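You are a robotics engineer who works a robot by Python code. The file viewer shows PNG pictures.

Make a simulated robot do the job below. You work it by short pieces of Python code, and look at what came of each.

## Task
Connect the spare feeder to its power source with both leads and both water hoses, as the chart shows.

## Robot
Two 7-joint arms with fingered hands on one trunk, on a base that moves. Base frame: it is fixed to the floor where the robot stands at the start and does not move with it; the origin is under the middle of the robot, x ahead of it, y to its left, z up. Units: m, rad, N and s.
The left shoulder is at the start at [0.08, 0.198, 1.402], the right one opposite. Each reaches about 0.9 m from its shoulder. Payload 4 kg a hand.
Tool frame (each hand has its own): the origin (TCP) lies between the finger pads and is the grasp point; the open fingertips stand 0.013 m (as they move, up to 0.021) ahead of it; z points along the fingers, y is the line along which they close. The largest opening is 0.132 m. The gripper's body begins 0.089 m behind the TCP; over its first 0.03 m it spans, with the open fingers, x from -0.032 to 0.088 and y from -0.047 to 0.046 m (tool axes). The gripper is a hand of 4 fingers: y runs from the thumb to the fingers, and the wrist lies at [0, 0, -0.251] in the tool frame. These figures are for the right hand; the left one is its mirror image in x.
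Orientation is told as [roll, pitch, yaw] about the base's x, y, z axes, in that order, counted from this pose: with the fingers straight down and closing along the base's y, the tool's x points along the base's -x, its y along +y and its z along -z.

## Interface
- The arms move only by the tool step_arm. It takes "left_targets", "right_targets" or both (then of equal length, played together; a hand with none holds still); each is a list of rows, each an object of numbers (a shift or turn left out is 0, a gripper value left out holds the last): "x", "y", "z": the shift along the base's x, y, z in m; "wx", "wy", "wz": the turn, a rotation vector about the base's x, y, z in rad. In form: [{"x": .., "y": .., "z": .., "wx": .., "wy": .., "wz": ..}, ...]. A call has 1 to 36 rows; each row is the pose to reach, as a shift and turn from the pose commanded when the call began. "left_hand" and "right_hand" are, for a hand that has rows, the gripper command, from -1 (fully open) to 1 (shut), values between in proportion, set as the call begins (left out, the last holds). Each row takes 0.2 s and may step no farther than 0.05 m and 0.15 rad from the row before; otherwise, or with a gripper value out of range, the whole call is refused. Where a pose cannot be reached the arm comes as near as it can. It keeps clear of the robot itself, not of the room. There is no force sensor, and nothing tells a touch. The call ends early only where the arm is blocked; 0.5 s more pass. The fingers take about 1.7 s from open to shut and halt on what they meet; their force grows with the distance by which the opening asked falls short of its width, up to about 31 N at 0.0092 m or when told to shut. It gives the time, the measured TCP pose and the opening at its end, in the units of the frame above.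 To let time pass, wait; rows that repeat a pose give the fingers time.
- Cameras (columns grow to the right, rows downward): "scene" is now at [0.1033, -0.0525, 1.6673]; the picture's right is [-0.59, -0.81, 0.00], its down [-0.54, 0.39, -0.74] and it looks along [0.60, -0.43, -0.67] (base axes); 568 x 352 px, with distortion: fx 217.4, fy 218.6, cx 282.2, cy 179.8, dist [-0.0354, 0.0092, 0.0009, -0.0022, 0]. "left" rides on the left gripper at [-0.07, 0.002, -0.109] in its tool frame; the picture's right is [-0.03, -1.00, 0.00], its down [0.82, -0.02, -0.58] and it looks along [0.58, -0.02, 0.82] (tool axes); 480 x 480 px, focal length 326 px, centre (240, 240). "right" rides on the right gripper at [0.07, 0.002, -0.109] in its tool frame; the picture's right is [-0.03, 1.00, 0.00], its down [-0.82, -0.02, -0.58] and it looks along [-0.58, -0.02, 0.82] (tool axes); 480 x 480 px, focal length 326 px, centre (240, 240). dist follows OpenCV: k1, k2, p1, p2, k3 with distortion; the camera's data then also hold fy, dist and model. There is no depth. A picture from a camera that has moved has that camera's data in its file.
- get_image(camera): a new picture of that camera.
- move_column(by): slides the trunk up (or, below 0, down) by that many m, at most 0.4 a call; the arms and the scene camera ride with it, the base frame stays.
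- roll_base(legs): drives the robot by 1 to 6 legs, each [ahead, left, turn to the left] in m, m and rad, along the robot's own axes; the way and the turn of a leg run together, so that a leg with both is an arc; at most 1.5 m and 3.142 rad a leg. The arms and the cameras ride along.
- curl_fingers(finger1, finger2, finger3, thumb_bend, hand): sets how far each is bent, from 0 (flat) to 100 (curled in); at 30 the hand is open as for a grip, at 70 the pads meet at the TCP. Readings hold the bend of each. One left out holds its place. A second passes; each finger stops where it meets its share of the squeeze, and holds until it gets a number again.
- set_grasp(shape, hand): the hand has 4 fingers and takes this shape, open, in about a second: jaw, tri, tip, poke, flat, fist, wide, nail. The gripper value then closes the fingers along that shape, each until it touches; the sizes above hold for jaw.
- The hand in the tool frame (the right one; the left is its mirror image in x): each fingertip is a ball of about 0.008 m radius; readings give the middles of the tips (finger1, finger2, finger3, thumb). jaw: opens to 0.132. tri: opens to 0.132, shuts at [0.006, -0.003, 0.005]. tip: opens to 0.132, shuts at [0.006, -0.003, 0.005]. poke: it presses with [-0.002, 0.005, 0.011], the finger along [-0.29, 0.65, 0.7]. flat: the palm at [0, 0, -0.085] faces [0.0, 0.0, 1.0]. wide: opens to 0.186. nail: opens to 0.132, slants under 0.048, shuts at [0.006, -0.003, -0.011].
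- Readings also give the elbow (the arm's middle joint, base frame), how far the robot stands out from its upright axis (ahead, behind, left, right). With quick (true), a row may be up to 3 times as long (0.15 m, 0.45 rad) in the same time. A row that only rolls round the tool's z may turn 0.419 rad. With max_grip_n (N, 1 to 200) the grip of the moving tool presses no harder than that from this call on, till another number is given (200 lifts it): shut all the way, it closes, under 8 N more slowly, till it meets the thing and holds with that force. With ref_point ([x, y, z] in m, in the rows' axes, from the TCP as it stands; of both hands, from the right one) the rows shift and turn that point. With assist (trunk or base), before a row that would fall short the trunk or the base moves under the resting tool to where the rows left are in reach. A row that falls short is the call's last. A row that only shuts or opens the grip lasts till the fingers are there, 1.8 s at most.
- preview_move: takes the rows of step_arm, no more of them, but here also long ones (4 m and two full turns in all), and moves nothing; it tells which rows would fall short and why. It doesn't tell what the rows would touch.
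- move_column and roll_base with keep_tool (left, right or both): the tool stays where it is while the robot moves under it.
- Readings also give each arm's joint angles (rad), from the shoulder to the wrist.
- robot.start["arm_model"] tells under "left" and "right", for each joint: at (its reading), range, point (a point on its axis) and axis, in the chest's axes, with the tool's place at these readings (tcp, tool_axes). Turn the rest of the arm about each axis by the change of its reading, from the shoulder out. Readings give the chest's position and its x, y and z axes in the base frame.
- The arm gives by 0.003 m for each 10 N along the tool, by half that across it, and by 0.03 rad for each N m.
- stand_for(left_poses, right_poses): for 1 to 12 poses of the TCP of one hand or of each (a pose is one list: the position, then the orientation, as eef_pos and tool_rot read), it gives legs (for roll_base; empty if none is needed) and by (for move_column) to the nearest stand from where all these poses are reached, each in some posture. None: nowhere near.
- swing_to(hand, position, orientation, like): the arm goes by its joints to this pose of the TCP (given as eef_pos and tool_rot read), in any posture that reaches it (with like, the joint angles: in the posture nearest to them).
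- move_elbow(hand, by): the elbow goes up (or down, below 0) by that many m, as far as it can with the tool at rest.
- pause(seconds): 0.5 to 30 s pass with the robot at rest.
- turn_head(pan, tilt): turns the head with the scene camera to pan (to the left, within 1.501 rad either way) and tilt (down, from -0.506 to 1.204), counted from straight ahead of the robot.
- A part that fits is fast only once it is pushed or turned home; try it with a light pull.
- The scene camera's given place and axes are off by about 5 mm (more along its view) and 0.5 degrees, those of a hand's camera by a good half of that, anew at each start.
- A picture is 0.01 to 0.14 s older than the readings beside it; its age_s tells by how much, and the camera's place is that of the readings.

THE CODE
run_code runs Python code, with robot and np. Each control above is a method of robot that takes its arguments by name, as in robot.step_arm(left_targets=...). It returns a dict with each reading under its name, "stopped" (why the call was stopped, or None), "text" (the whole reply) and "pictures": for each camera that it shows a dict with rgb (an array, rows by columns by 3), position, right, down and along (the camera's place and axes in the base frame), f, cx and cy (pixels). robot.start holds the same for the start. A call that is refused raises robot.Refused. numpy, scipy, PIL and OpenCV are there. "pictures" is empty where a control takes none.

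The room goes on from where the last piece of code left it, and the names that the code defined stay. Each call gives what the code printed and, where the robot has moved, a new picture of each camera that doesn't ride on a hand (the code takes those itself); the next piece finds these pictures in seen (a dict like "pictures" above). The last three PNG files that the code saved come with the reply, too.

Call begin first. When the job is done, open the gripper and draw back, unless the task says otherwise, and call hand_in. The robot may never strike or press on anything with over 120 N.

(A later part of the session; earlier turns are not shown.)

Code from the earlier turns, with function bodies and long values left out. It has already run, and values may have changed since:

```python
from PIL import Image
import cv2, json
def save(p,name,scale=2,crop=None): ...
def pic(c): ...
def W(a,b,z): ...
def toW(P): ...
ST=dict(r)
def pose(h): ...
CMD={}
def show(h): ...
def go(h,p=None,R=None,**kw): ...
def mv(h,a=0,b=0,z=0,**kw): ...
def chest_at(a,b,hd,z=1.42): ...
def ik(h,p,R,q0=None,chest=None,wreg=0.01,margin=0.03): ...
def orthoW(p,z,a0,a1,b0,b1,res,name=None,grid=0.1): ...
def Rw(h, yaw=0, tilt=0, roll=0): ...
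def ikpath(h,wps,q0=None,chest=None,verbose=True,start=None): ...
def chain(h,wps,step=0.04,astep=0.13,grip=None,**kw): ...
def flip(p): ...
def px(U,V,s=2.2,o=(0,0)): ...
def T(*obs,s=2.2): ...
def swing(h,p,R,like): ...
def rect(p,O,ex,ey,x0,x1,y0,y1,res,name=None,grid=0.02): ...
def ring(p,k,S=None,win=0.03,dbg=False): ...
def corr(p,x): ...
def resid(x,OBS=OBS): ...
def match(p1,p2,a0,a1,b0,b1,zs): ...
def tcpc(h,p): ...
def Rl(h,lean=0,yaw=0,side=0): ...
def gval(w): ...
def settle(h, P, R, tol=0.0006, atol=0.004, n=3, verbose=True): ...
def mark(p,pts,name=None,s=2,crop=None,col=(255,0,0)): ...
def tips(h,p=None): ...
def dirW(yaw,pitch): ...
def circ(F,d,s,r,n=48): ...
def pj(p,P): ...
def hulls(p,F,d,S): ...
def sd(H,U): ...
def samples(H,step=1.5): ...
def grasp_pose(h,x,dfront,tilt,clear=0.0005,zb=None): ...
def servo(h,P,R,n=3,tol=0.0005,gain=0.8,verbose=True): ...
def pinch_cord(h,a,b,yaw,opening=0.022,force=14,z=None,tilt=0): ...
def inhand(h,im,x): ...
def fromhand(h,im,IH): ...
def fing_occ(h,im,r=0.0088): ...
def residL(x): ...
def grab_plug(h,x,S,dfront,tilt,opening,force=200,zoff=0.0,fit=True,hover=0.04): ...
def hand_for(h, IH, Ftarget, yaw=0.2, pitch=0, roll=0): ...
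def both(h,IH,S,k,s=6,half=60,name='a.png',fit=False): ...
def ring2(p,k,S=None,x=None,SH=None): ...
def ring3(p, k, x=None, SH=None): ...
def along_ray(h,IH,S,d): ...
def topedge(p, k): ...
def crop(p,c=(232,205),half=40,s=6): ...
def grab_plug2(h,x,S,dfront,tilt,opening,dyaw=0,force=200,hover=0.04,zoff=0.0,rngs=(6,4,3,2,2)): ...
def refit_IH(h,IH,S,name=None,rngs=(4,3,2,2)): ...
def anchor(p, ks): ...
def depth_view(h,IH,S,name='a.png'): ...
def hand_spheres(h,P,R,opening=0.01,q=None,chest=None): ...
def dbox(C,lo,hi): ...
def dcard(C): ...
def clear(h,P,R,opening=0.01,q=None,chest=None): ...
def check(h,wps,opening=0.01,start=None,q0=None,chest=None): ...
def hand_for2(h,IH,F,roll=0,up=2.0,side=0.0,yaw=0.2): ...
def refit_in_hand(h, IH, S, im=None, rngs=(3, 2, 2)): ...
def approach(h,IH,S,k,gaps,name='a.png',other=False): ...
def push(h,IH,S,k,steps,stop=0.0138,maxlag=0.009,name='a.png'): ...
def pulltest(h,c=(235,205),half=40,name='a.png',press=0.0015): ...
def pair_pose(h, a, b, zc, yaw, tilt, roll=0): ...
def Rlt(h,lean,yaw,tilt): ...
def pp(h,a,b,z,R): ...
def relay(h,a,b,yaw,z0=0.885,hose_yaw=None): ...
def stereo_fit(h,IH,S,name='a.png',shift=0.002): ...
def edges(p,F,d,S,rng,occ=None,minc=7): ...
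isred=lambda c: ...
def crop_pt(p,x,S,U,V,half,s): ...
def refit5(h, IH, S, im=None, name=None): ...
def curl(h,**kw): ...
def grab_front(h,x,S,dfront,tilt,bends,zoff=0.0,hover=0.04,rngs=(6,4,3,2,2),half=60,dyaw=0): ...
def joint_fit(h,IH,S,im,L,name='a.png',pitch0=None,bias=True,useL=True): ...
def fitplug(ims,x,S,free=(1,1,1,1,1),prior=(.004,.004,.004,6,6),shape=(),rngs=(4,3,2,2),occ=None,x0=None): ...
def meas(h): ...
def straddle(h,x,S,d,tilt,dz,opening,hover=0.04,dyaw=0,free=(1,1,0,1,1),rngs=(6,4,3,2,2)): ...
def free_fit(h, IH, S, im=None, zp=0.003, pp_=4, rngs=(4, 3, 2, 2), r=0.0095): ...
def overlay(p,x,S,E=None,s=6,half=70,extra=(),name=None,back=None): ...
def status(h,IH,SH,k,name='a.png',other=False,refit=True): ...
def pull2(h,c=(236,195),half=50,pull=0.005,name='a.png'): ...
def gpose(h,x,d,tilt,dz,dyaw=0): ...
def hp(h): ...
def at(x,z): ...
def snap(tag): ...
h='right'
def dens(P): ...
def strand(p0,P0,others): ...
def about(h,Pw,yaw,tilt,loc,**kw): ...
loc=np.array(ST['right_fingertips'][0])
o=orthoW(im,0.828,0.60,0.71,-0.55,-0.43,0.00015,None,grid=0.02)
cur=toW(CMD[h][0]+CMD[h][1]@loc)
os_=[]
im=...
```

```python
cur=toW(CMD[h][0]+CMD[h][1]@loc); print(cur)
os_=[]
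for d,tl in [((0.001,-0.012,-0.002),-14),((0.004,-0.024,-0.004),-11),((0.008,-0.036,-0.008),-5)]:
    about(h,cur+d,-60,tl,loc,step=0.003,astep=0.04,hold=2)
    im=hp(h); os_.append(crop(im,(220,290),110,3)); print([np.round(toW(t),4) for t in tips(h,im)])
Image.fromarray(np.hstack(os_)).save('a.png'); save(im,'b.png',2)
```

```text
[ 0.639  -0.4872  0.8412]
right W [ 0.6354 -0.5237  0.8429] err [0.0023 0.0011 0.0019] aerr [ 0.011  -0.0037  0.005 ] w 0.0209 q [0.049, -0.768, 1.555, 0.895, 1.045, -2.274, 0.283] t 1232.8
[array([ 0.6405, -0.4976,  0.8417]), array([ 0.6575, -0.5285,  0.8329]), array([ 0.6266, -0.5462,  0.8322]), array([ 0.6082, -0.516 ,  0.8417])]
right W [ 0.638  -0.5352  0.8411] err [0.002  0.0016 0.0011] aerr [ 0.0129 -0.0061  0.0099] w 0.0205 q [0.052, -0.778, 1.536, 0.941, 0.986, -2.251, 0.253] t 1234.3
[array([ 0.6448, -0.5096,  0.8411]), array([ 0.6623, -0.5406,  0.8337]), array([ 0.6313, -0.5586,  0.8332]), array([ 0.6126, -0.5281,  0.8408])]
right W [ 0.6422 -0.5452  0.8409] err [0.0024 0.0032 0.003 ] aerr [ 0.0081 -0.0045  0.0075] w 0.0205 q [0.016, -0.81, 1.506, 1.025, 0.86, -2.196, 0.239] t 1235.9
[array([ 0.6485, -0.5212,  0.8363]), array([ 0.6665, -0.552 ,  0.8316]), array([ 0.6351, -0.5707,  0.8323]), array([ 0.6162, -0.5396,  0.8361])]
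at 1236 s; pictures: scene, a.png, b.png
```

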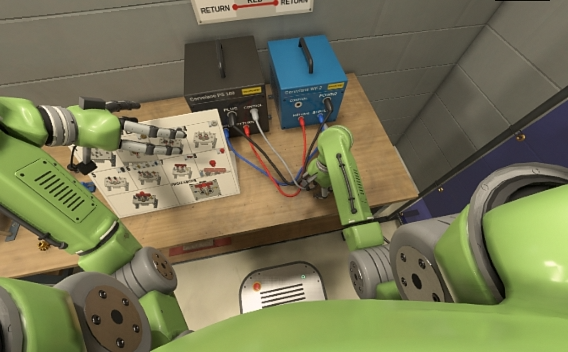

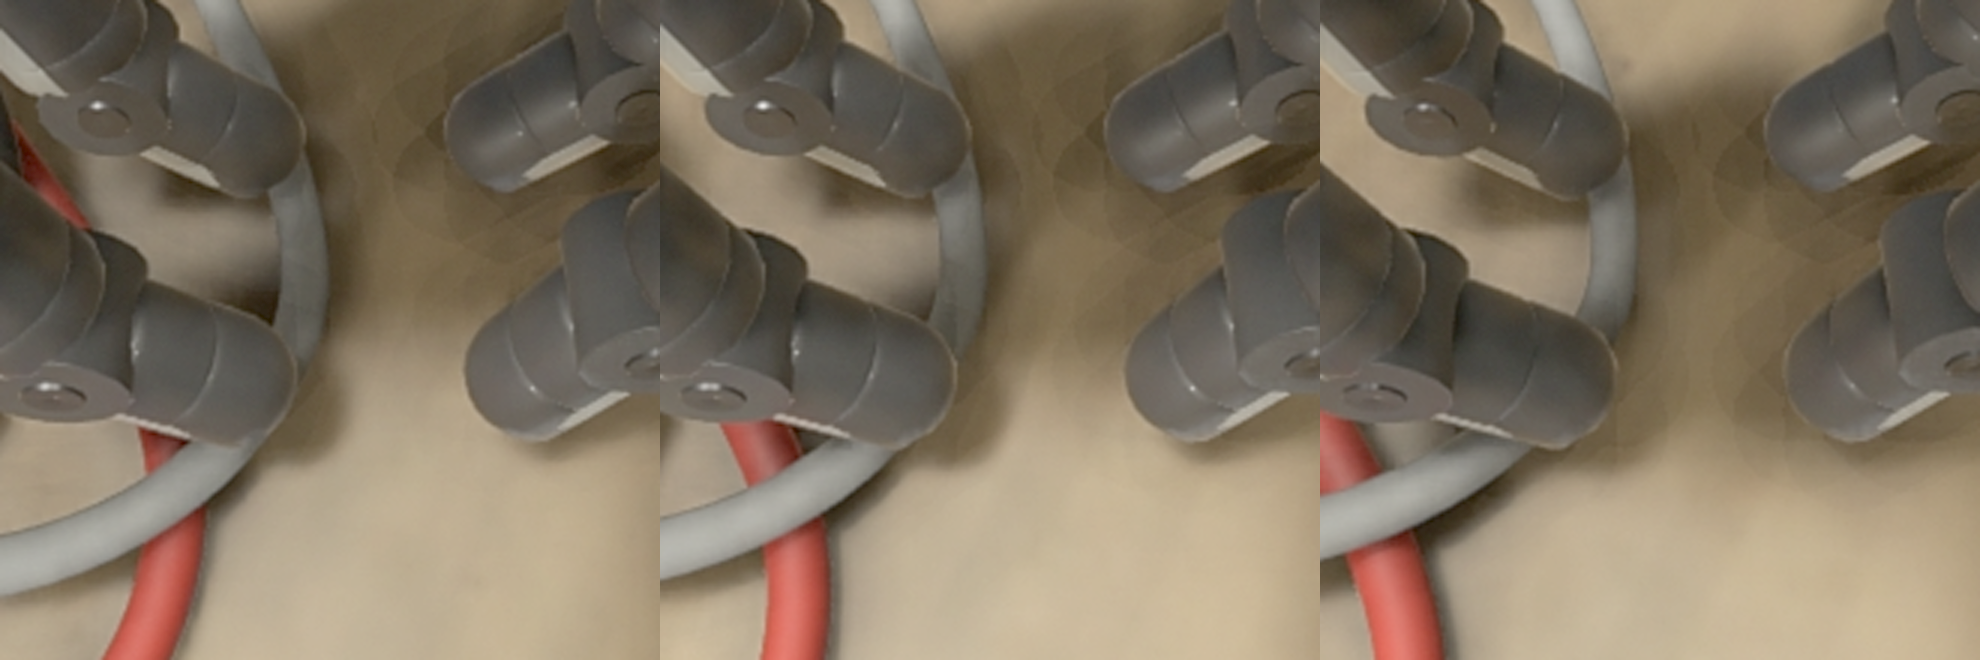

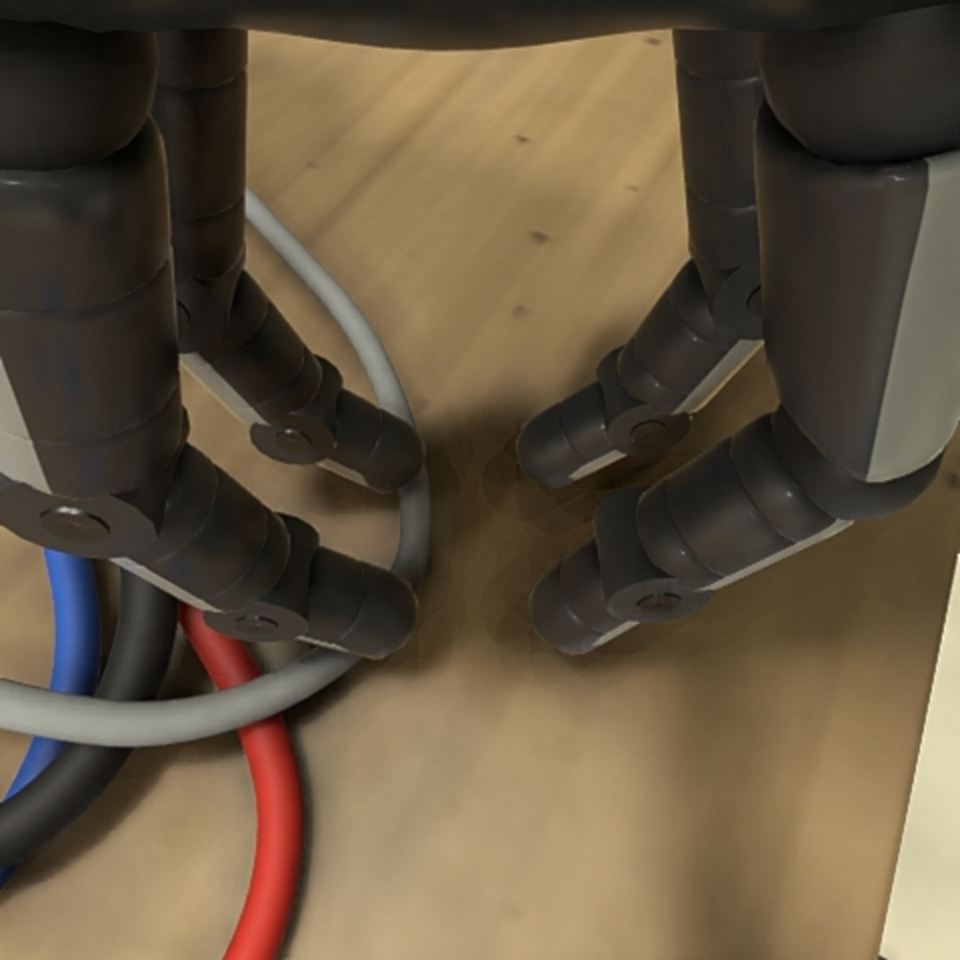

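```python
locF=np.array([-0.0184,0.0185,0.0051])
cur=toW(CMD[h][0]+CMD[h][1]@locF); print(cur)
os_=[]
for d,yw,tl in [((0,0,0),-62,-12),((0,0,0),-82,-12),((0,0,0.0005),-82,0)]:
    about(h,cur+d,yw,tl,locF,step=0.003,astep=0.06,hold=2)
    im=hp(h); os_.append(crop(im,(220,290),110,3)); print([np.round(toW(t),4) for t in tips(h,im)])
Image.fromarray(np.hstack(os_)).save('a.png'); save(pic('left'),'b.png',2)
```

```text
[ 0.6648 -0.5547  0.8312]
right W [ 0.6418 -0.5478  0.842 ] err [0.0014 0.0006 0.0019] aerr [ 0.0052 -0.0105  0.0076] w 0.0215 q [0.099, -0.759, 1.541, 0.911, 1.0, -2.258, 0.248] t 1237.1
[array([ 0.6484, -0.5231,  0.8399]), array([ 0.6661, -0.5537,  0.8323]), array([ 0.6331, -0.5715,  0.8317]), array([ 0.6155, -0.5404,  0.8397])]
right W [ 0.6481 -0.5387  0.8417] err [0.004  0.0018 0.0016] aerr [ 0.0032 -0.0114  0.0037] w 0.0208 q [0.094, -0.836, 1.576, 0.942, 0.942, -2.124, 0.517] t 1238.9
[array([ 0.6626, -0.5196,  0.8408]), array([ 0.6674, -0.5545,  0.8335]), array([ 0.6315, -0.5597,  0.8325]), array([ 0.6258, -0.5245,  0.8405])]
right W [ 0.6457 -0.5376  0.838 ] err [0.0018 0.0015 0.0012] aerr [ 0.0078 -0.012   0.0081] w 0.0206 q [-0.073, -0.873, 1.559, 1.011, 0.71, -2.077, 0.63] t 1240.6
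[array([ 0.66  , -0.5177,  0.8337]), array([ 0.6657, -0.5532,  0.8326]), array([ 0.6291, -0.5588,  0.8327]), array([ 0.6232, -0.5226,  0.8333])]
at 1241 s; pictures: scene, a.png, b.png
```

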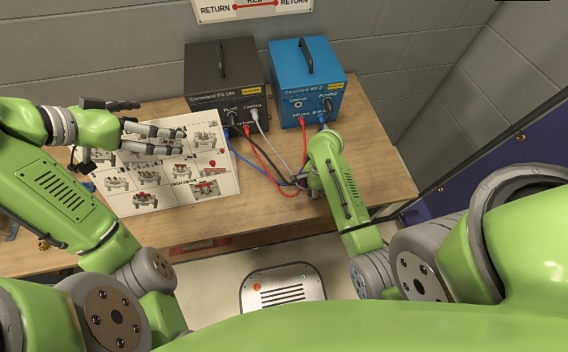

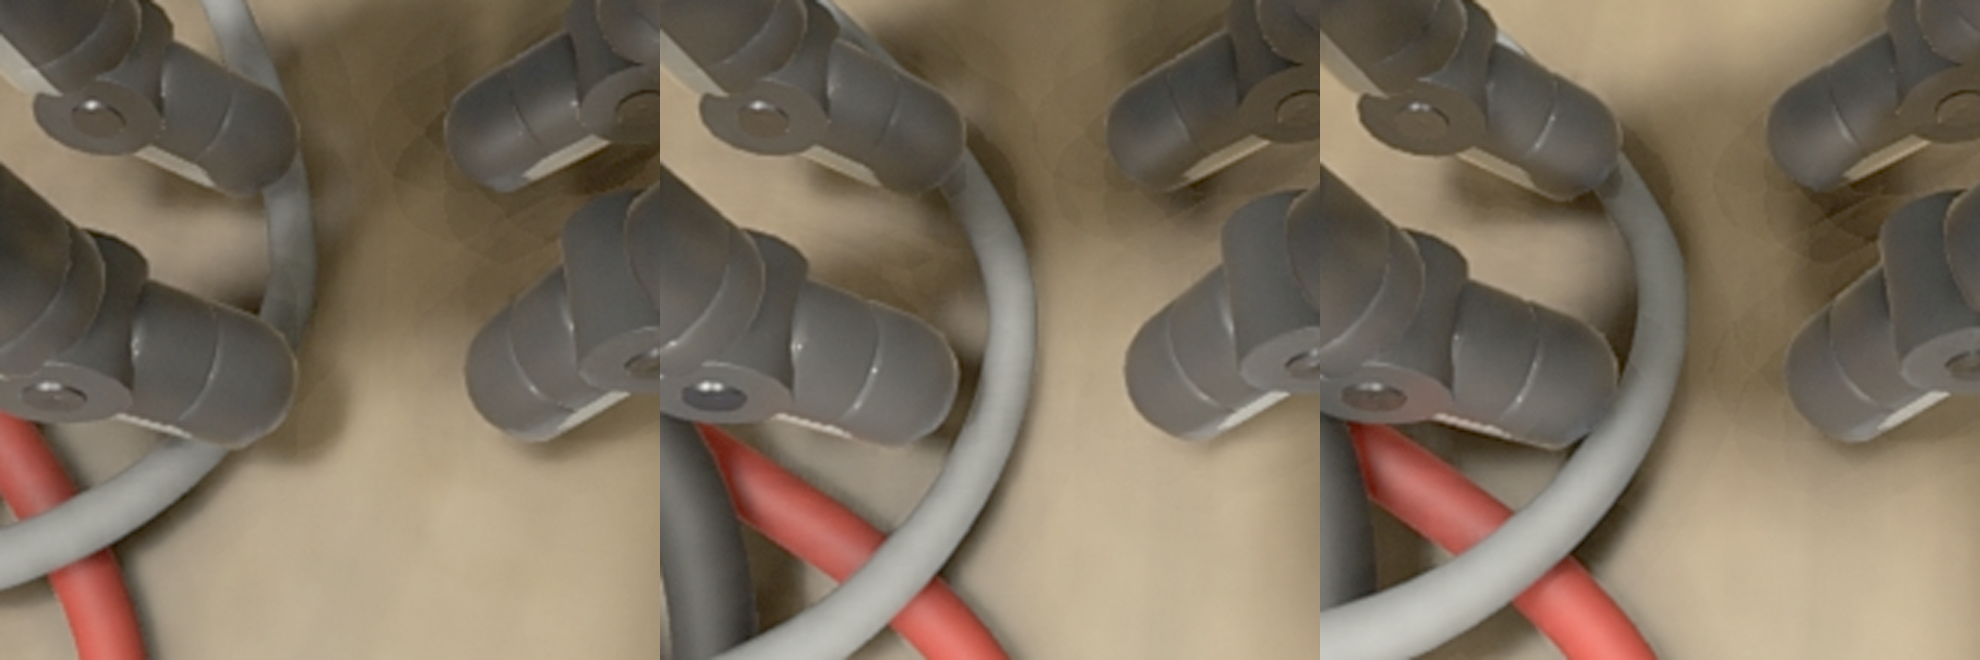

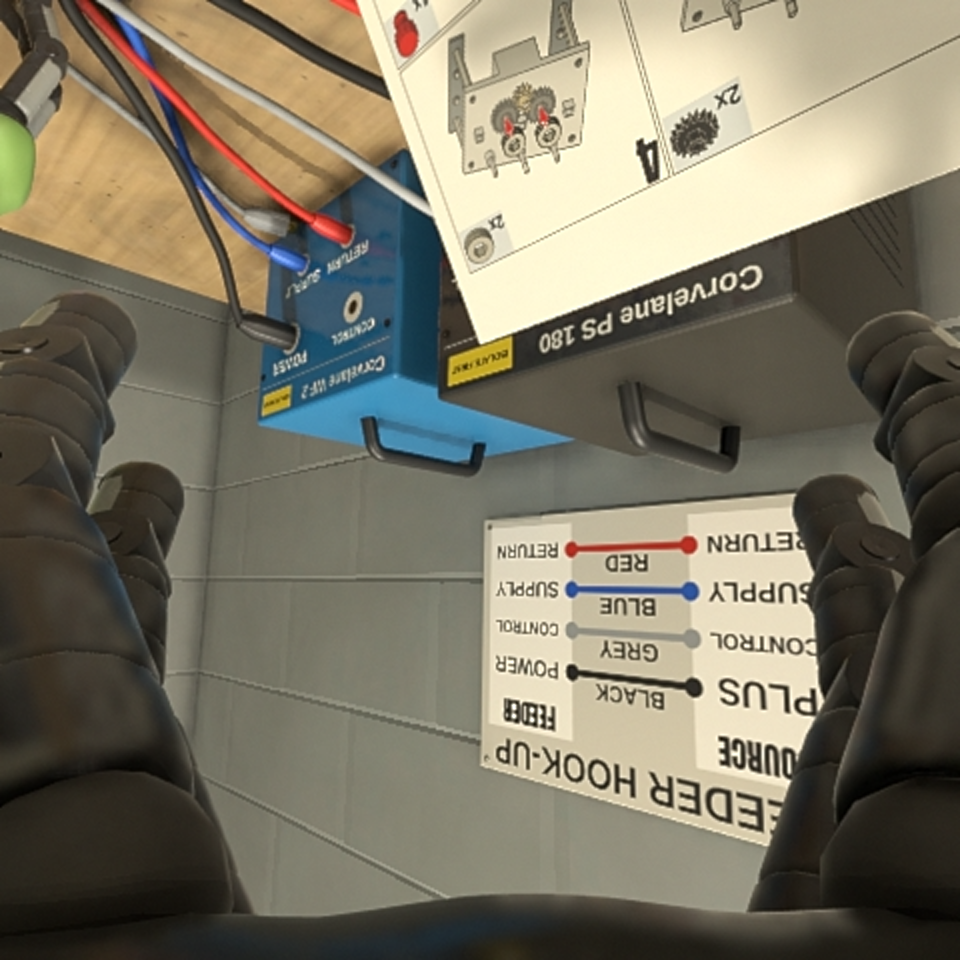

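```python
os_=[]
mv(h,0.004,0.002,-0.001,step=0.002,hold=1,quiet=True)
mv(h,0.001,0.0,-0.0015,step=0.002,hold=2)
im=hp(h); os_.append(crop(im,(220,240),160,2)); print([np.round(toW(t),4) for t in tips(h,im)])
for a,b,yw in [(0.654,-0.56,-70),(0.668,-0.587,-55)]:
    chain(h,[(W(a,b,0.835),Rw(h,yw,0))],step=0.006,astep=0.06,hold=2)
    im=hp(h); os_.append(crop(im,(220,240),160,2)); print([np.round(toW(t),4) for t in tips(h,im)])
Image.fromarray(np.hstack(os_)).save('a.png'); save(pic('left'),'b.png',3,crop=(0,0,240,200))
```

```text
right W [ 0.6501 -0.537   0.8366] err [0.0012 0.     0.0023] aerr [ 0.0048 -0.0054  0.0082] w 0.0206 q [-0.077, -0.84, 1.55, 0.981, 0.709, -2.079, 0.632] t 1243.0
[array([ 0.6647, -0.5172,  0.8312]), array([ 0.6666, -0.5539,  0.8328]), array([ 0.6338, -0.5582,  0.8304]), array([ 0.628 , -0.5221,  0.831 ])]
right W [ 0.6543 -0.5583  0.838 ] err [0.0003 0.0017 0.003 ] aerr [ 0.005  -0.0078  0.0047] w 0.0208 q [-0.007, -0.805, 1.52, 0.997, 0.726, -2.107, 0.374] t 1244.7
[array([ 0.6698, -0.5344,  0.8337]), array([ 0.6828, -0.5683,  0.8343]), array([ 0.6461, -0.5817,  0.8338]), array([ 0.633 , -0.5475,  0.8343])]
right W [ 0.6725 -0.5837  0.8376] err [0.0045 0.0033 0.0026] aerr [ 0.0088 -0.0073 -0.0041] w 0.0216 q [0.072, -0.702, 1.459, 0.97, 0.747, -2.131, 0.058] t 1246.8
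[array([ 0.6793, -0.5568,  0.8324]), array([ 0.699 , -0.5877,  0.8325]), array([ 0.6687, -0.6083,  0.8319]), array([ 0.6474, -0.5785,  0.8324])]
at 1247 s; pictures: scene, a.png, b.png
```

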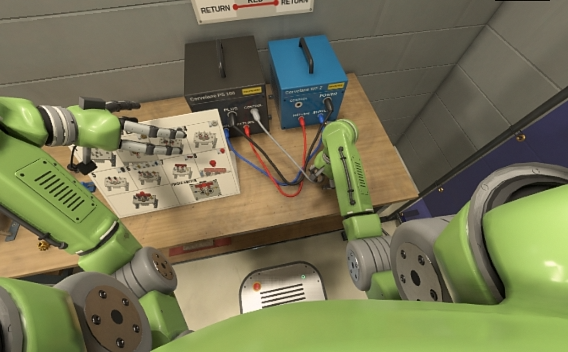

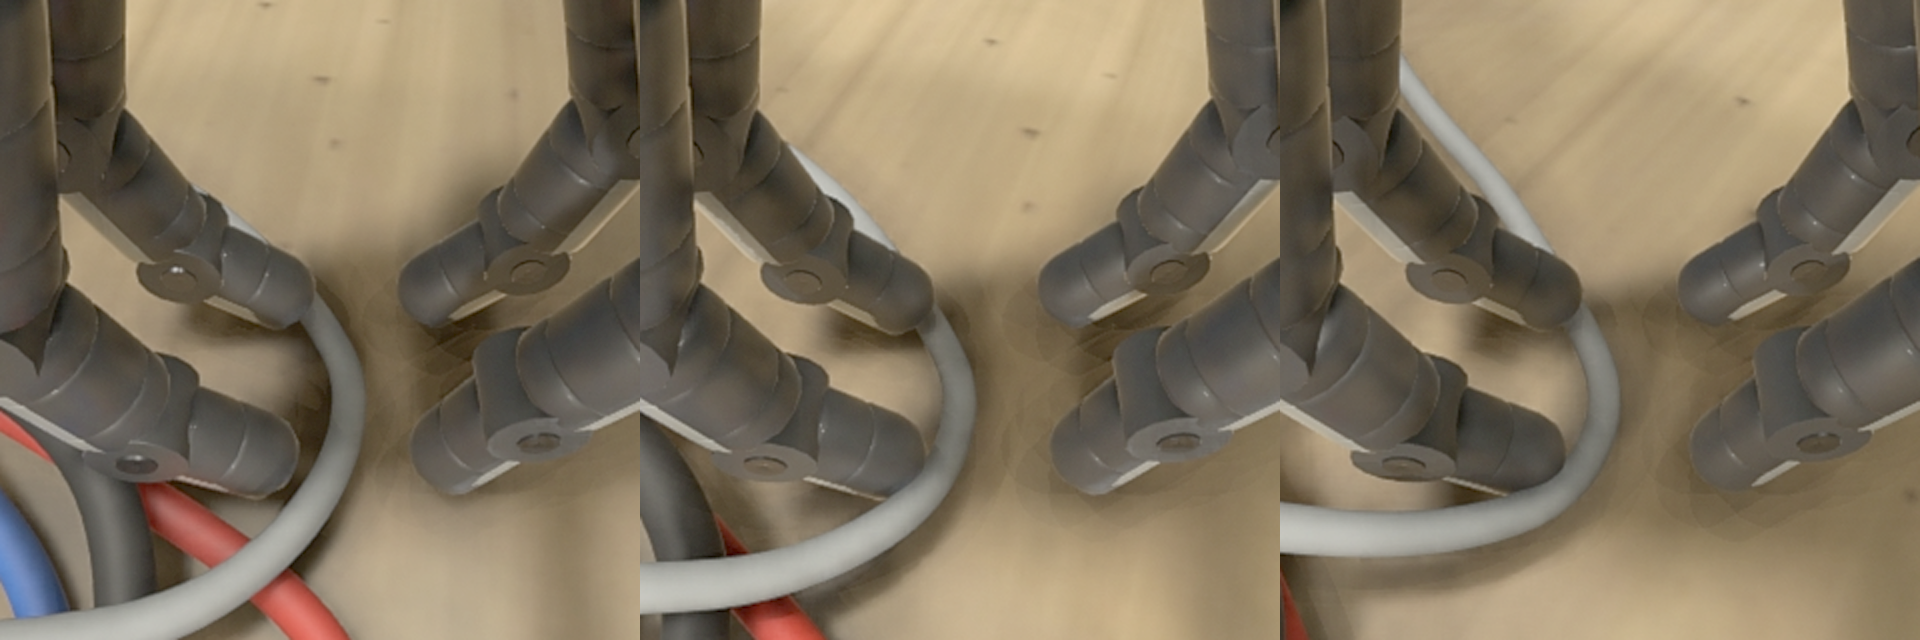

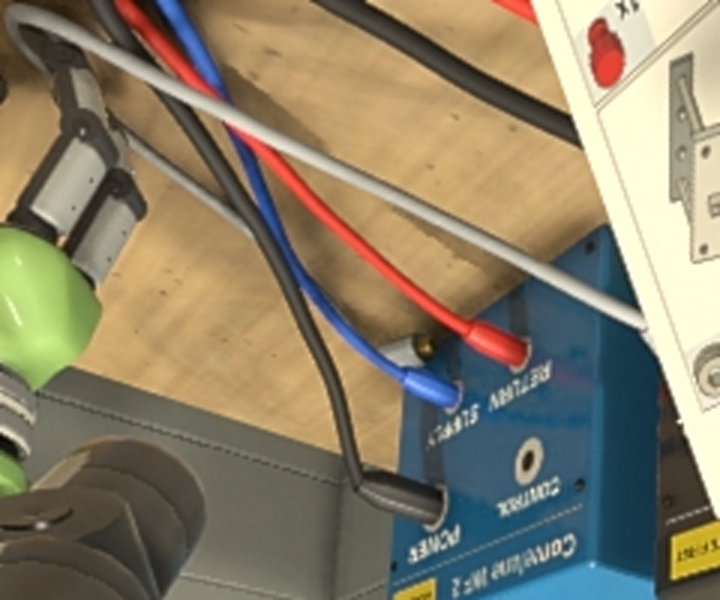

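```python
os_=[]
for d,yw in [((0.004,0.003,0.001),-55),((0.005,0.002,0.001),-48),((0.008,-0.002,0.0),-38)]:
    chain(h,[(CMD[h][0]+W(*d),Rw(h,yw,0))],step=0.003,astep=0.06,hold=2)
    im=hp(h); os_.append(crop(im,(220,240),160,2)); print([np.round(toW(t),4) for t in tips(h,im)])
Image.fromarray(np.hstack(os_)).save('a.png'); save(pic('left'),'b.png',3,crop=(0,0,240,200))
```

```text
right W [ 0.6745 -0.5843  0.8345] err [ 0.0025 -0.0003 -0.0015] aerr [ 0.0049  0.0034 -0.0011] w 0.02 q [0.065, -0.682, 1.452, 0.951, 0.742, -2.136, 0.063] t 1248.1
[array([ 0.6741, -0.5605,  0.8293]), array([ 0.6973, -0.589 ,  0.8281]), array([ 0.6684, -0.6091,  0.8281]), array([ 0.647 , -0.5794,  0.8287])]
right W [ 0.679  -0.5813  0.8356] err [ 0.002   0.0007 -0.0014] aerr [0.0075 0.0081 0.0048] w 0.021 q [0.059, -0.651, 1.436, 0.942, 0.756, -2.152, -0.051] t 1249.5
[array([ 0.6803, -0.5568,  0.83  ]), array([ 0.7054, -0.5834,  0.8302]), array([ 0.6776, -0.608 ,  0.8294]), array([ 0.6526, -0.5813,  0.8302])]
right W [ 0.687  -0.5833  0.8366] err [ 0.002   0.0007 -0.0004] aerr [0.0061 0.0029 0.0052] w 0.0211 q [0.063, -0.607, 1.403, 0.941, 0.761, -2.162, -0.222] t 1250.6
[array([ 0.6828, -0.5592,  0.8299]), array([ 0.7121, -0.5811,  0.8303]), array([ 0.6889, -0.6101,  0.8293]), array([ 0.6597, -0.588 ,  0.83  ])]
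at 1251 s; pictures: scene, a.png, b.png
```

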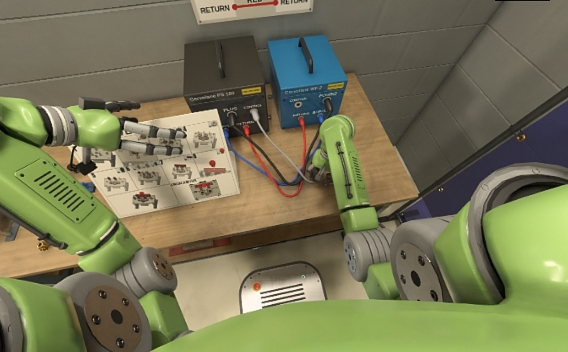

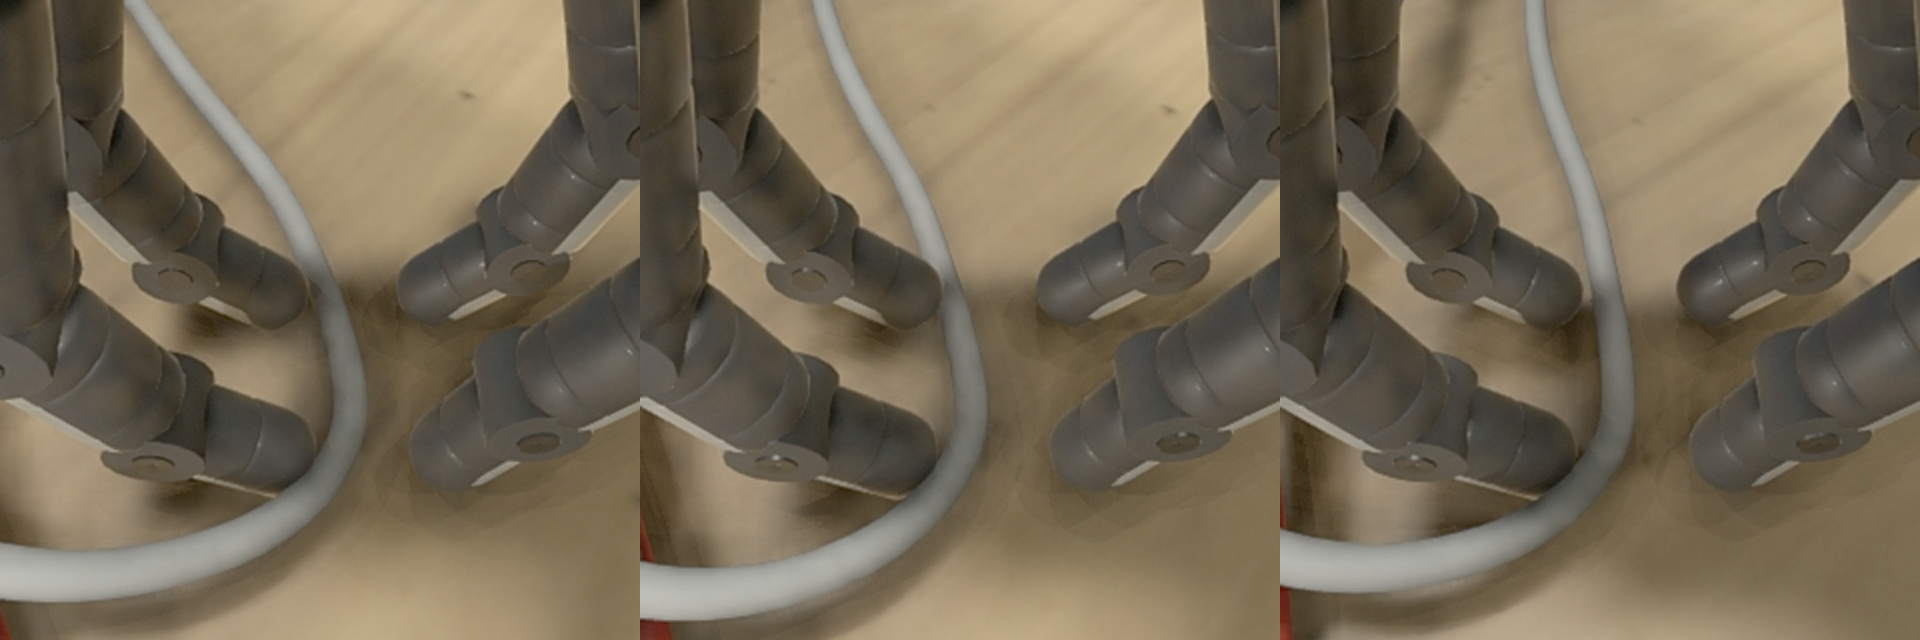

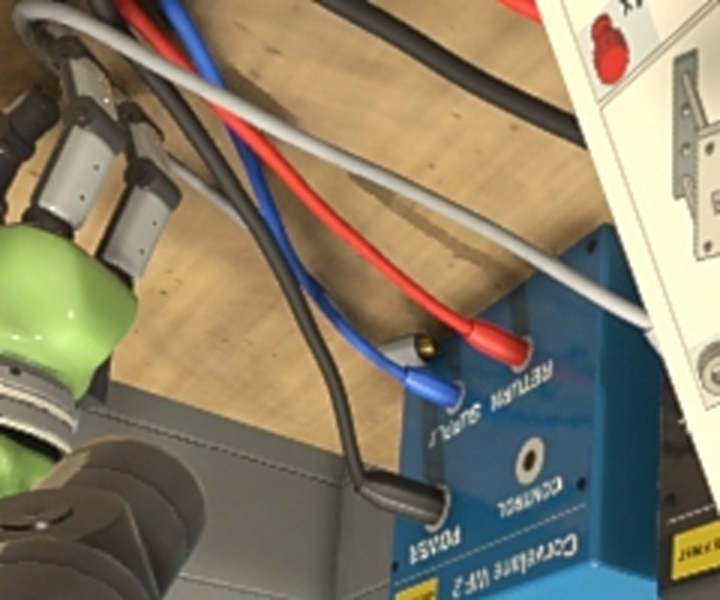

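```python
mv(h,0.002,0.001,-0.002,step=0.002,hold=1,quiet=True)
go(h,grip=1,hold=3,max_grip_n=12); print(ST[h+'_fingertips'])
os_=[]; ol=[]
im=hp(h); os_.append(crop(im,(220,240),160,2))
for a,b,yw in [(0.668,-0.570,-52),(0.655,-0.560,-72)]:
    chain(h,[(W(a,b,0.838),Rw(h,yw,0))],step=0.005,astep=0.06,hold=2)
    im=hp(h); os_.append(crop(im,(220,240),160,2)); print(ST[h+'_fingertips']); ol.append(cv2.resize(pic('left')['rgb'][:200,:240],None,fx=3,fy=3,interpolation=cv2.INTER_CUBIC))
Image.fromarray(np.hstack(os_)).save('a.png'); Image.fromarray(np.hstack(ol)).save('b.png')
```

```text
right W [ 0.6883 -0.5839  0.8353] err [ 0.0013 -0.0009  0.0003] aerr [0.0048 0.0013 0.0042] w 0.0 q [0.061, -0.595, 1.4, 0.934, 0.757, -2.161, -0.218] t 1253.3
[[0.0179, 0.0149, 0.0064], [-0.0184, 0.0083, 0.0052], [-0.0186, -0.0054, 0.0062], [0.0187, -0.0034, 0.0054]]
right W [ 0.6702 -0.5696  0.8378] err [ 0.0022  0.0004 -0.0002] aerr [0.0053 0.0029 0.0006] w 0.0 q [0.024, -0.71, 1.47, 0.962, 0.744, -2.138, 0.049] t 1254.8
[[0.018, 0.0139, 0.0065], [-0.0184, 0.0083, 0.0052], [-0.0186, -0.0054, 0.0062], [0.0187, -0.0034, 0.0054]]
right W [ 0.657  -0.5603  0.8364] err [ 0.002  -0.0003 -0.0016] aerr [0.0038 0.0012 0.0066] w 0.0 q [-0.003, -0.805, 1.539, 0.962, 0.721, -2.096, 0.398] t 1256.5
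[[0.0188, 0.0124, 0.0059], [-0.0184, 0.0083, 0.0052], [-0.0186, -0.0054, 0.0062], [0.0187, -0.0034, 0.0054]]
at 1257 s; pictures: scene, a.png, b.png
```

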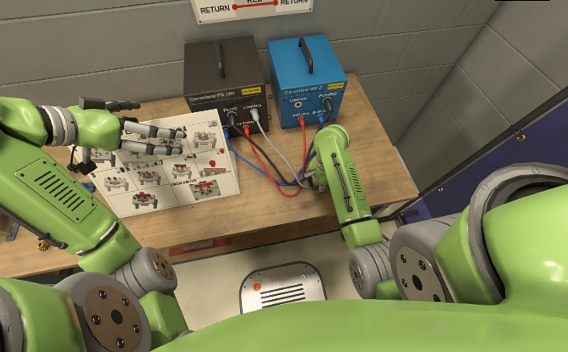

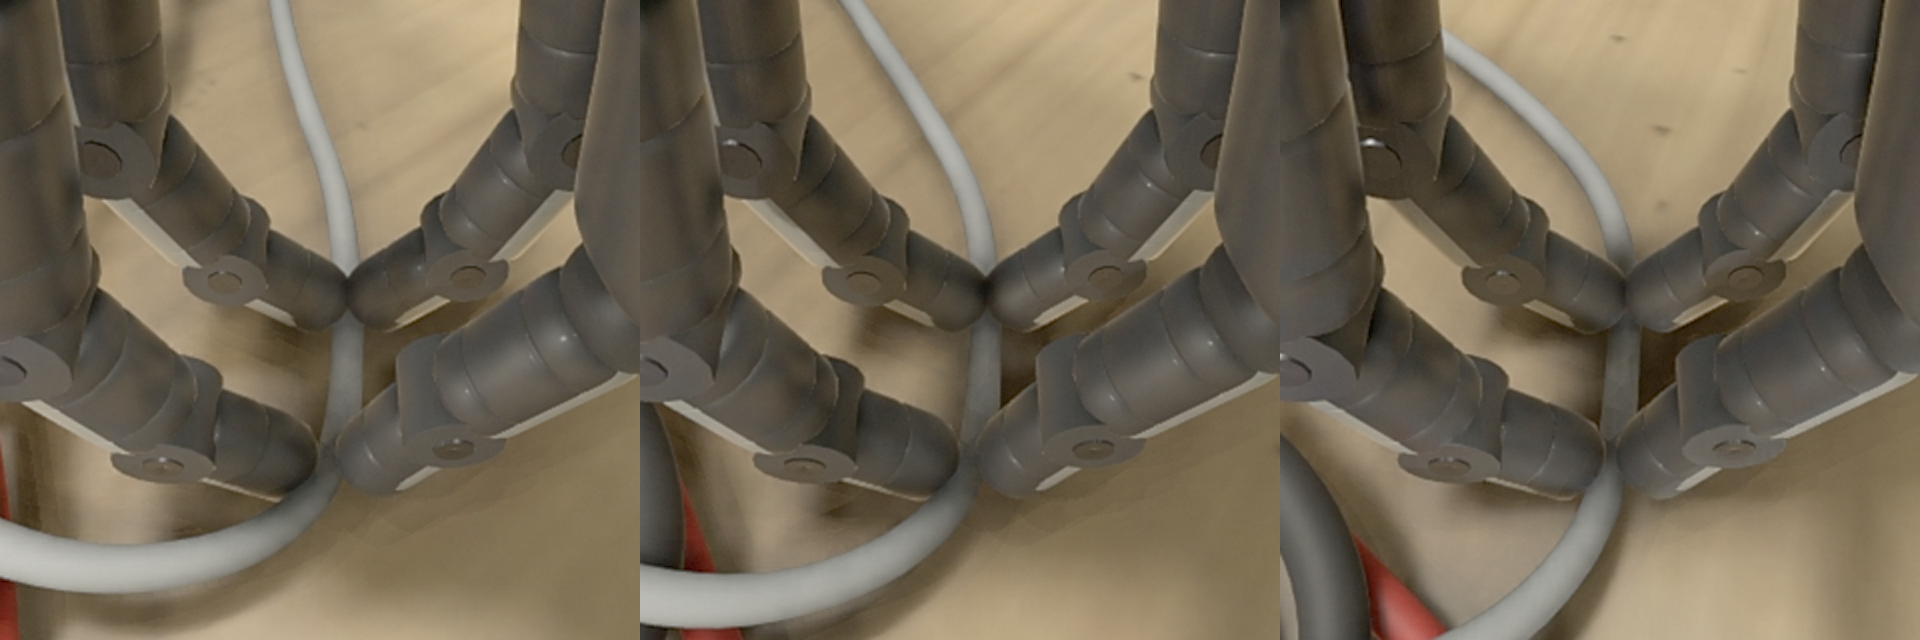

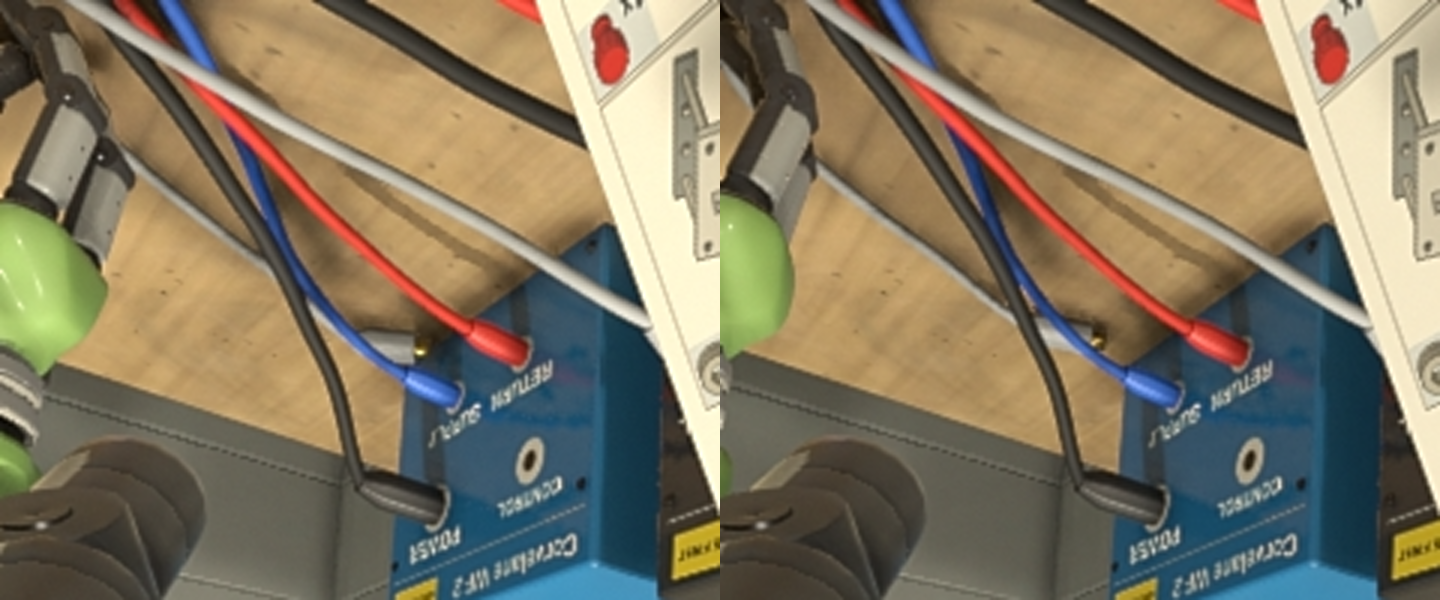

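```python
L=pic('left'); o1=orthoW(L,0.826,0.60,0.96,-0.85,-0.45,0.0006,None,grid=0.05)
im=hp(h); o2=orthoW(im,0.8245,0.60,0.96,-0.85,-0.45,0.0006,None,grid=0.05)
Image.fromarray(np.hstack([o1,o2])).save('c.png')
```

```text
at 1257 s; pictures: c.png
```

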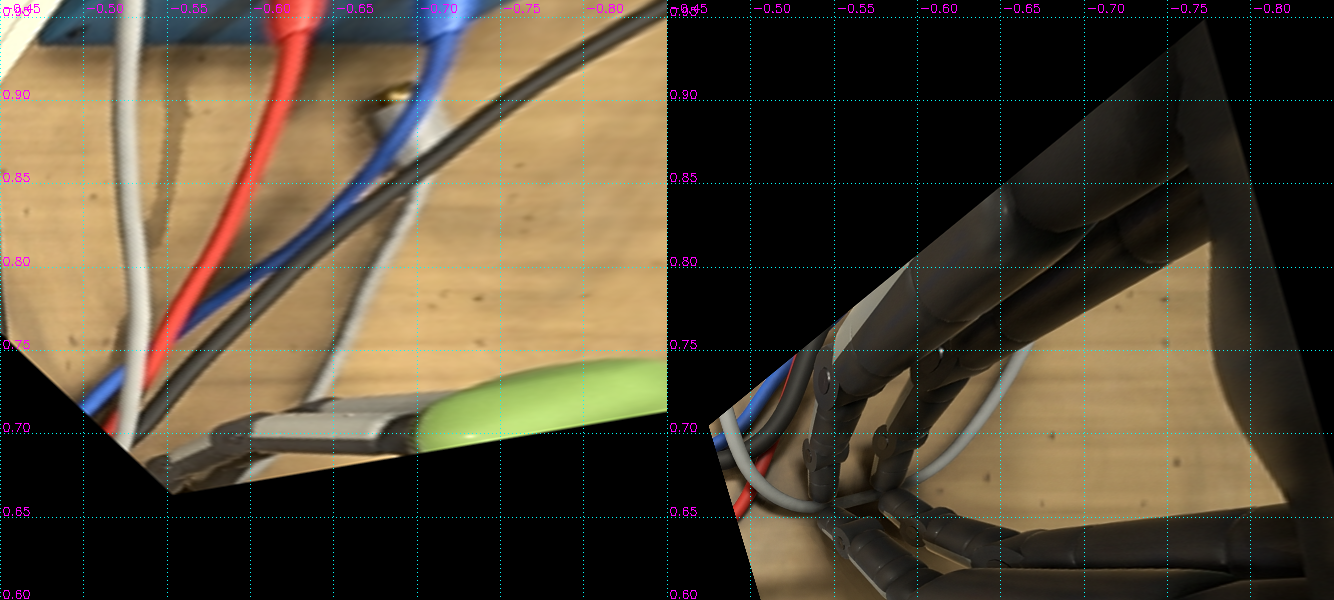

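```python
os_=[]
chain(h,[(W(0.655,-0.560,0.8355),Rw(h,-72,0))],step=0.002,hold=4,grip=gval(0.02),max_grip_n=200,quiet=True)
im=hp(h); os_.append(crop(im,(220,240),160,2)); print([np.round(toW(t),4) for t in tips(h,im)])
for a,b,yw in [(0.670,-0.583,-56),(0.692,-0.610,-44)]:
    chain(h,[(W(a,b,0.8355),Rw(h,yw,0))],step=0.006,astep=0.06,hold=2)
    im=hp(h); os_.append(crop(im,(220,240),160,2)); print([np.round(toW(t),4) for t in tips(h,im)])
Image.fromarray(np.hstack(os_)).save('a.png')
L=pic('left'); o1=orthoW(L,0.826,0.60,0.96,-0.85,-0.45,0.0006,None,grid=0.05)
o2=orthoW(im,0.8245,0.60,0.96,-0.85,-0.45,0.0006,None,grid=0.05)
Image.fromarray(np.hstack([o1,o2])).save('c.png')
```

```text
[array([ 0.6686, -0.5387,  0.8292]), array([ 0.6804, -0.5723,  0.8288]), array([ 0.6441, -0.5839,  0.8293]), array([ 0.6327, -0.548 ,  0.8284])]
right W [ 0.6723 -0.5817  0.8359] err [0.0023 0.0013 0.0004] aerr [0.0041 0.0028 0.0034] w 0.0209 q [0.063, -0.702, 1.475, 0.939, 0.735, -2.122, 0.072] t 1260.1
[array([ 0.6777, -0.5577,  0.8292]), array([ 0.6971, -0.5878,  0.828 ]), array([ 0.6664, -0.6079,  0.8294]), array([ 0.6457, -0.5764,  0.8285])]
right W [ 0.6933 -0.6092  0.835 ] err [ 0.0013  0.0008 -0.0005] aerr [0.002  0.0078 0.005 ] w 0.0206 q [0.129, -0.564, 1.407, 0.883, 0.749, -2.149, -0.192] t 1261.9
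[array([ 0.6936, -0.5832,  0.8301]), array([ 0.7189, -0.6093,  0.8283]), array([ 0.693 , -0.6346,  0.8303]), array([ 0.6661, -0.6081,  0.8295])]
at 1262 s; pictures: scene, a.png, c.png
```

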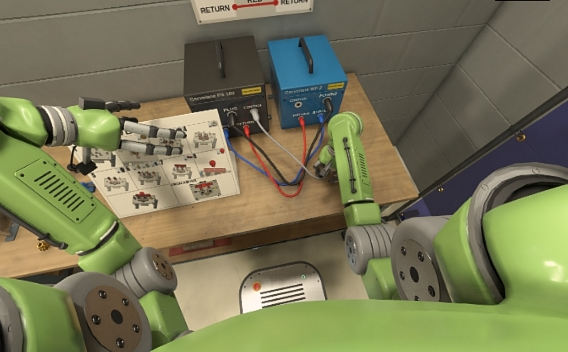

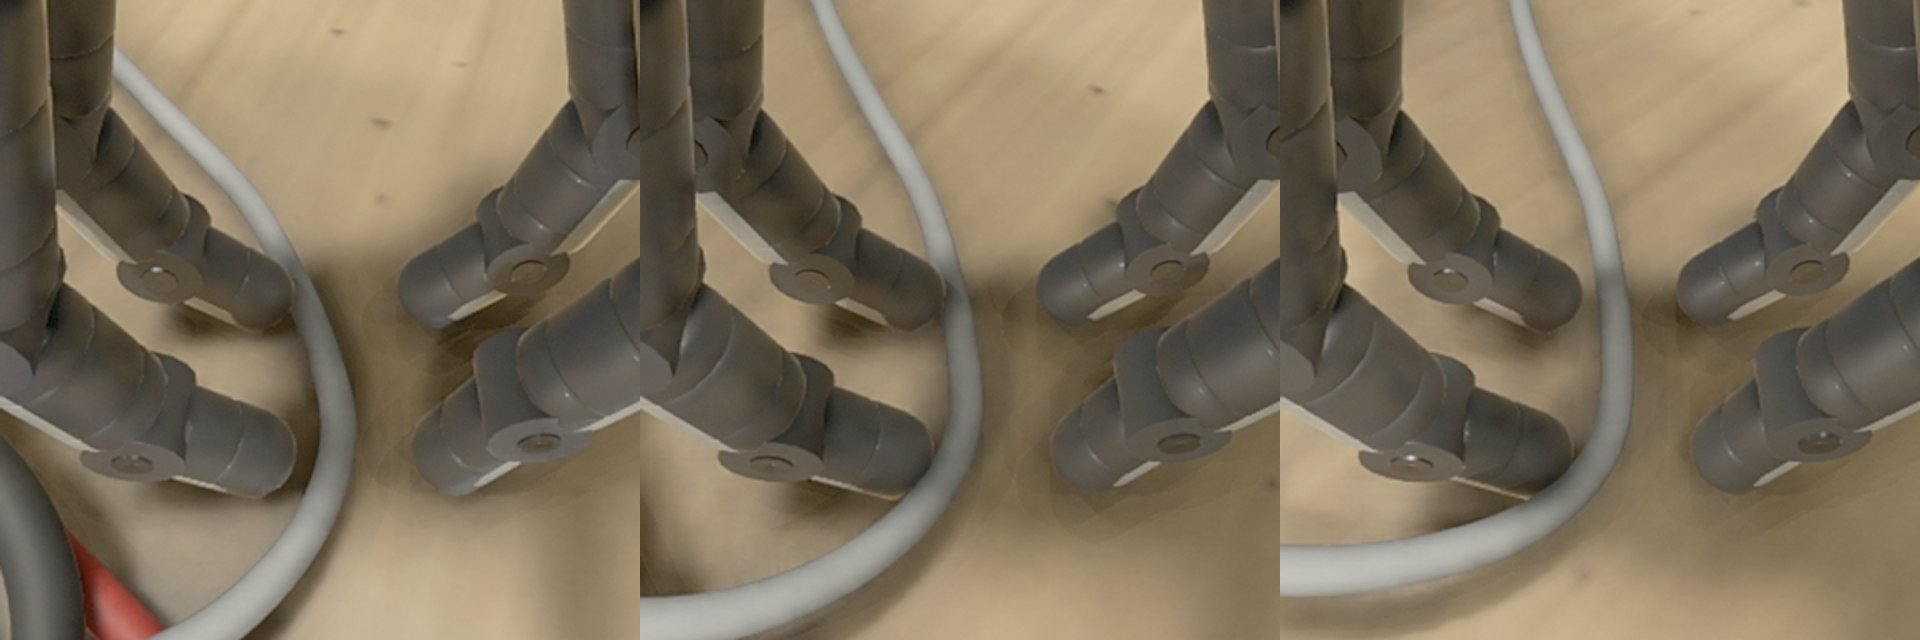

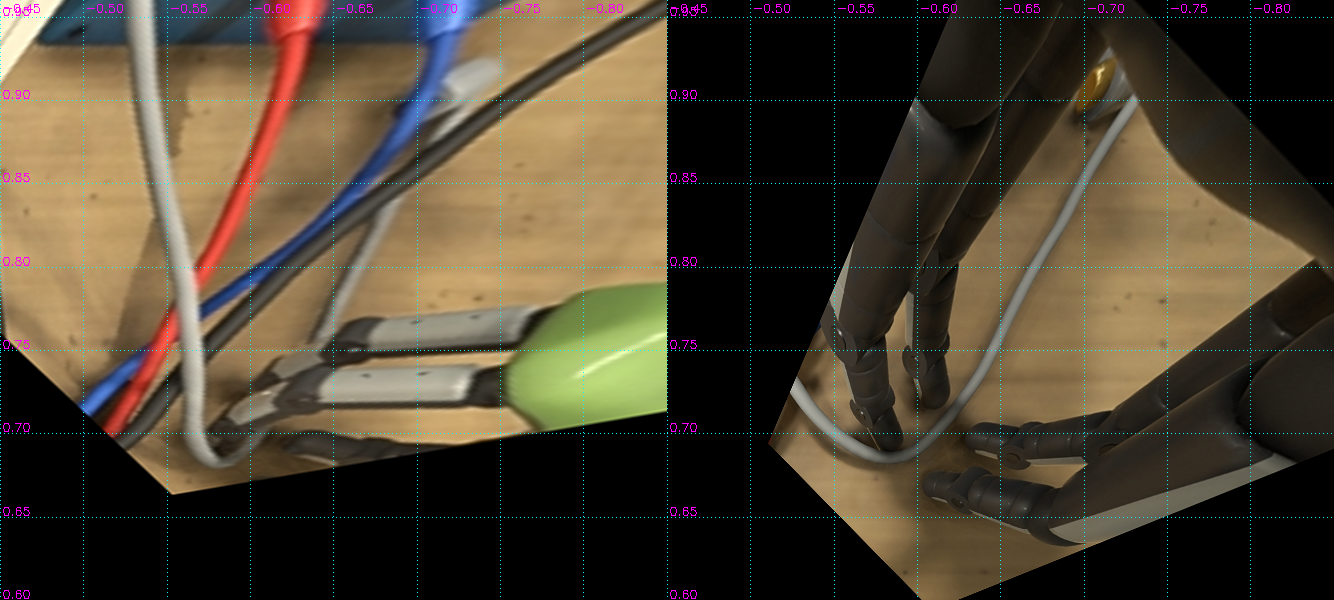

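```python
os_=[]
for a,b,yw in [(0.680,-0.620,-42),(0.668,-0.633,-38),(0.658,-0.648,-34)]:
    chain(h,[(W(a,b,0.8355),Rw(h,yw,0))],step=0.004,astep=0.06,hold=2)
    im=hp(h); os_.append(crop(im,(220,240),160,2)); print([np.round(toW(t),4) for t in tips(h,im)],ST[h+'_fingertips'][:2])
    if np.linalg.norm(pose(h)[0]-CMD[h][0])>0.005: break
Image.fromarray(np.hstack(os_)).save('a.png')
L=pic('left'); o1=orthoW(L,0.826,0.60,0.96,-0.85,-0.45,0.0006,None,grid=0.05)
o2=orthoW(im,0.8245,0.60,0.96,-0.85,-0.45,0.0006,None,grid=0.05)
Image.fromarray(np.hstack([o1,o2])).save('c.png')
```

```text
right W [ 0.6822 -0.6172  0.8348] err [ 0.0022  0.0028 -0.0007] aerr [ 0.0119  0.0027 -0.002 ] w 0.02 q [0.166, -0.616, 1.415, 0.93, 0.757, -2.15, -0.253] t 1263.3
[array([ 0.6803, -0.5937,  0.8281]), array([ 0.7071, -0.6195,  0.8283]), array([ 0.6819, -0.6455,  0.83  ]), array([ 0.6543, -0.6198,  0.8294])] [[0.0182, 0.0188, 0.0068], [-0.019, 0.0177, 0.0061]]
right W [ 0.6703 -0.6314  0.8343] err [ 0.0023  0.0016 -0.0012] aerr [0.0063 0.0065 0.0012] w 0.0198 q [0.206, -0.653, 1.414, 0.974, 0.759, -2.164, -0.363] t 1265.3
[array([ 0.6644, -0.6097,  0.8292]), array([ 0.6951, -0.6302,  0.8283]), array([ 0.6722, -0.6596,  0.8294]), array([ 0.6427, -0.636 ,  0.8286])] [[0.0189, 0.0161, 0.0047], [-0.0179, 0.0187, 0.0053]]
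right W [ 0.6609 -0.6457  0.835 ] err [ 0.0029  0.0023 -0.0005] aerr [ 0.01    0.0041 -0.0006] w 0.0212 q [0.257, -0.674, 1.407, 1.007, 0.77, -2.171, -0.475] t 1267.0
[array([ 0.6572, -0.6196,  0.8291]), array([ 0.6867, -0.6418,  0.8292]), array([ 0.6658, -0.6726,  0.8301]), array([ 0.6348, -0.6511,  0.8294])] [[0.019, 0.0206, 0.0058], [-0.0179, 0.0187, 0.0053]]
at 1267 s; pictures: scene, a.png, c.png
```

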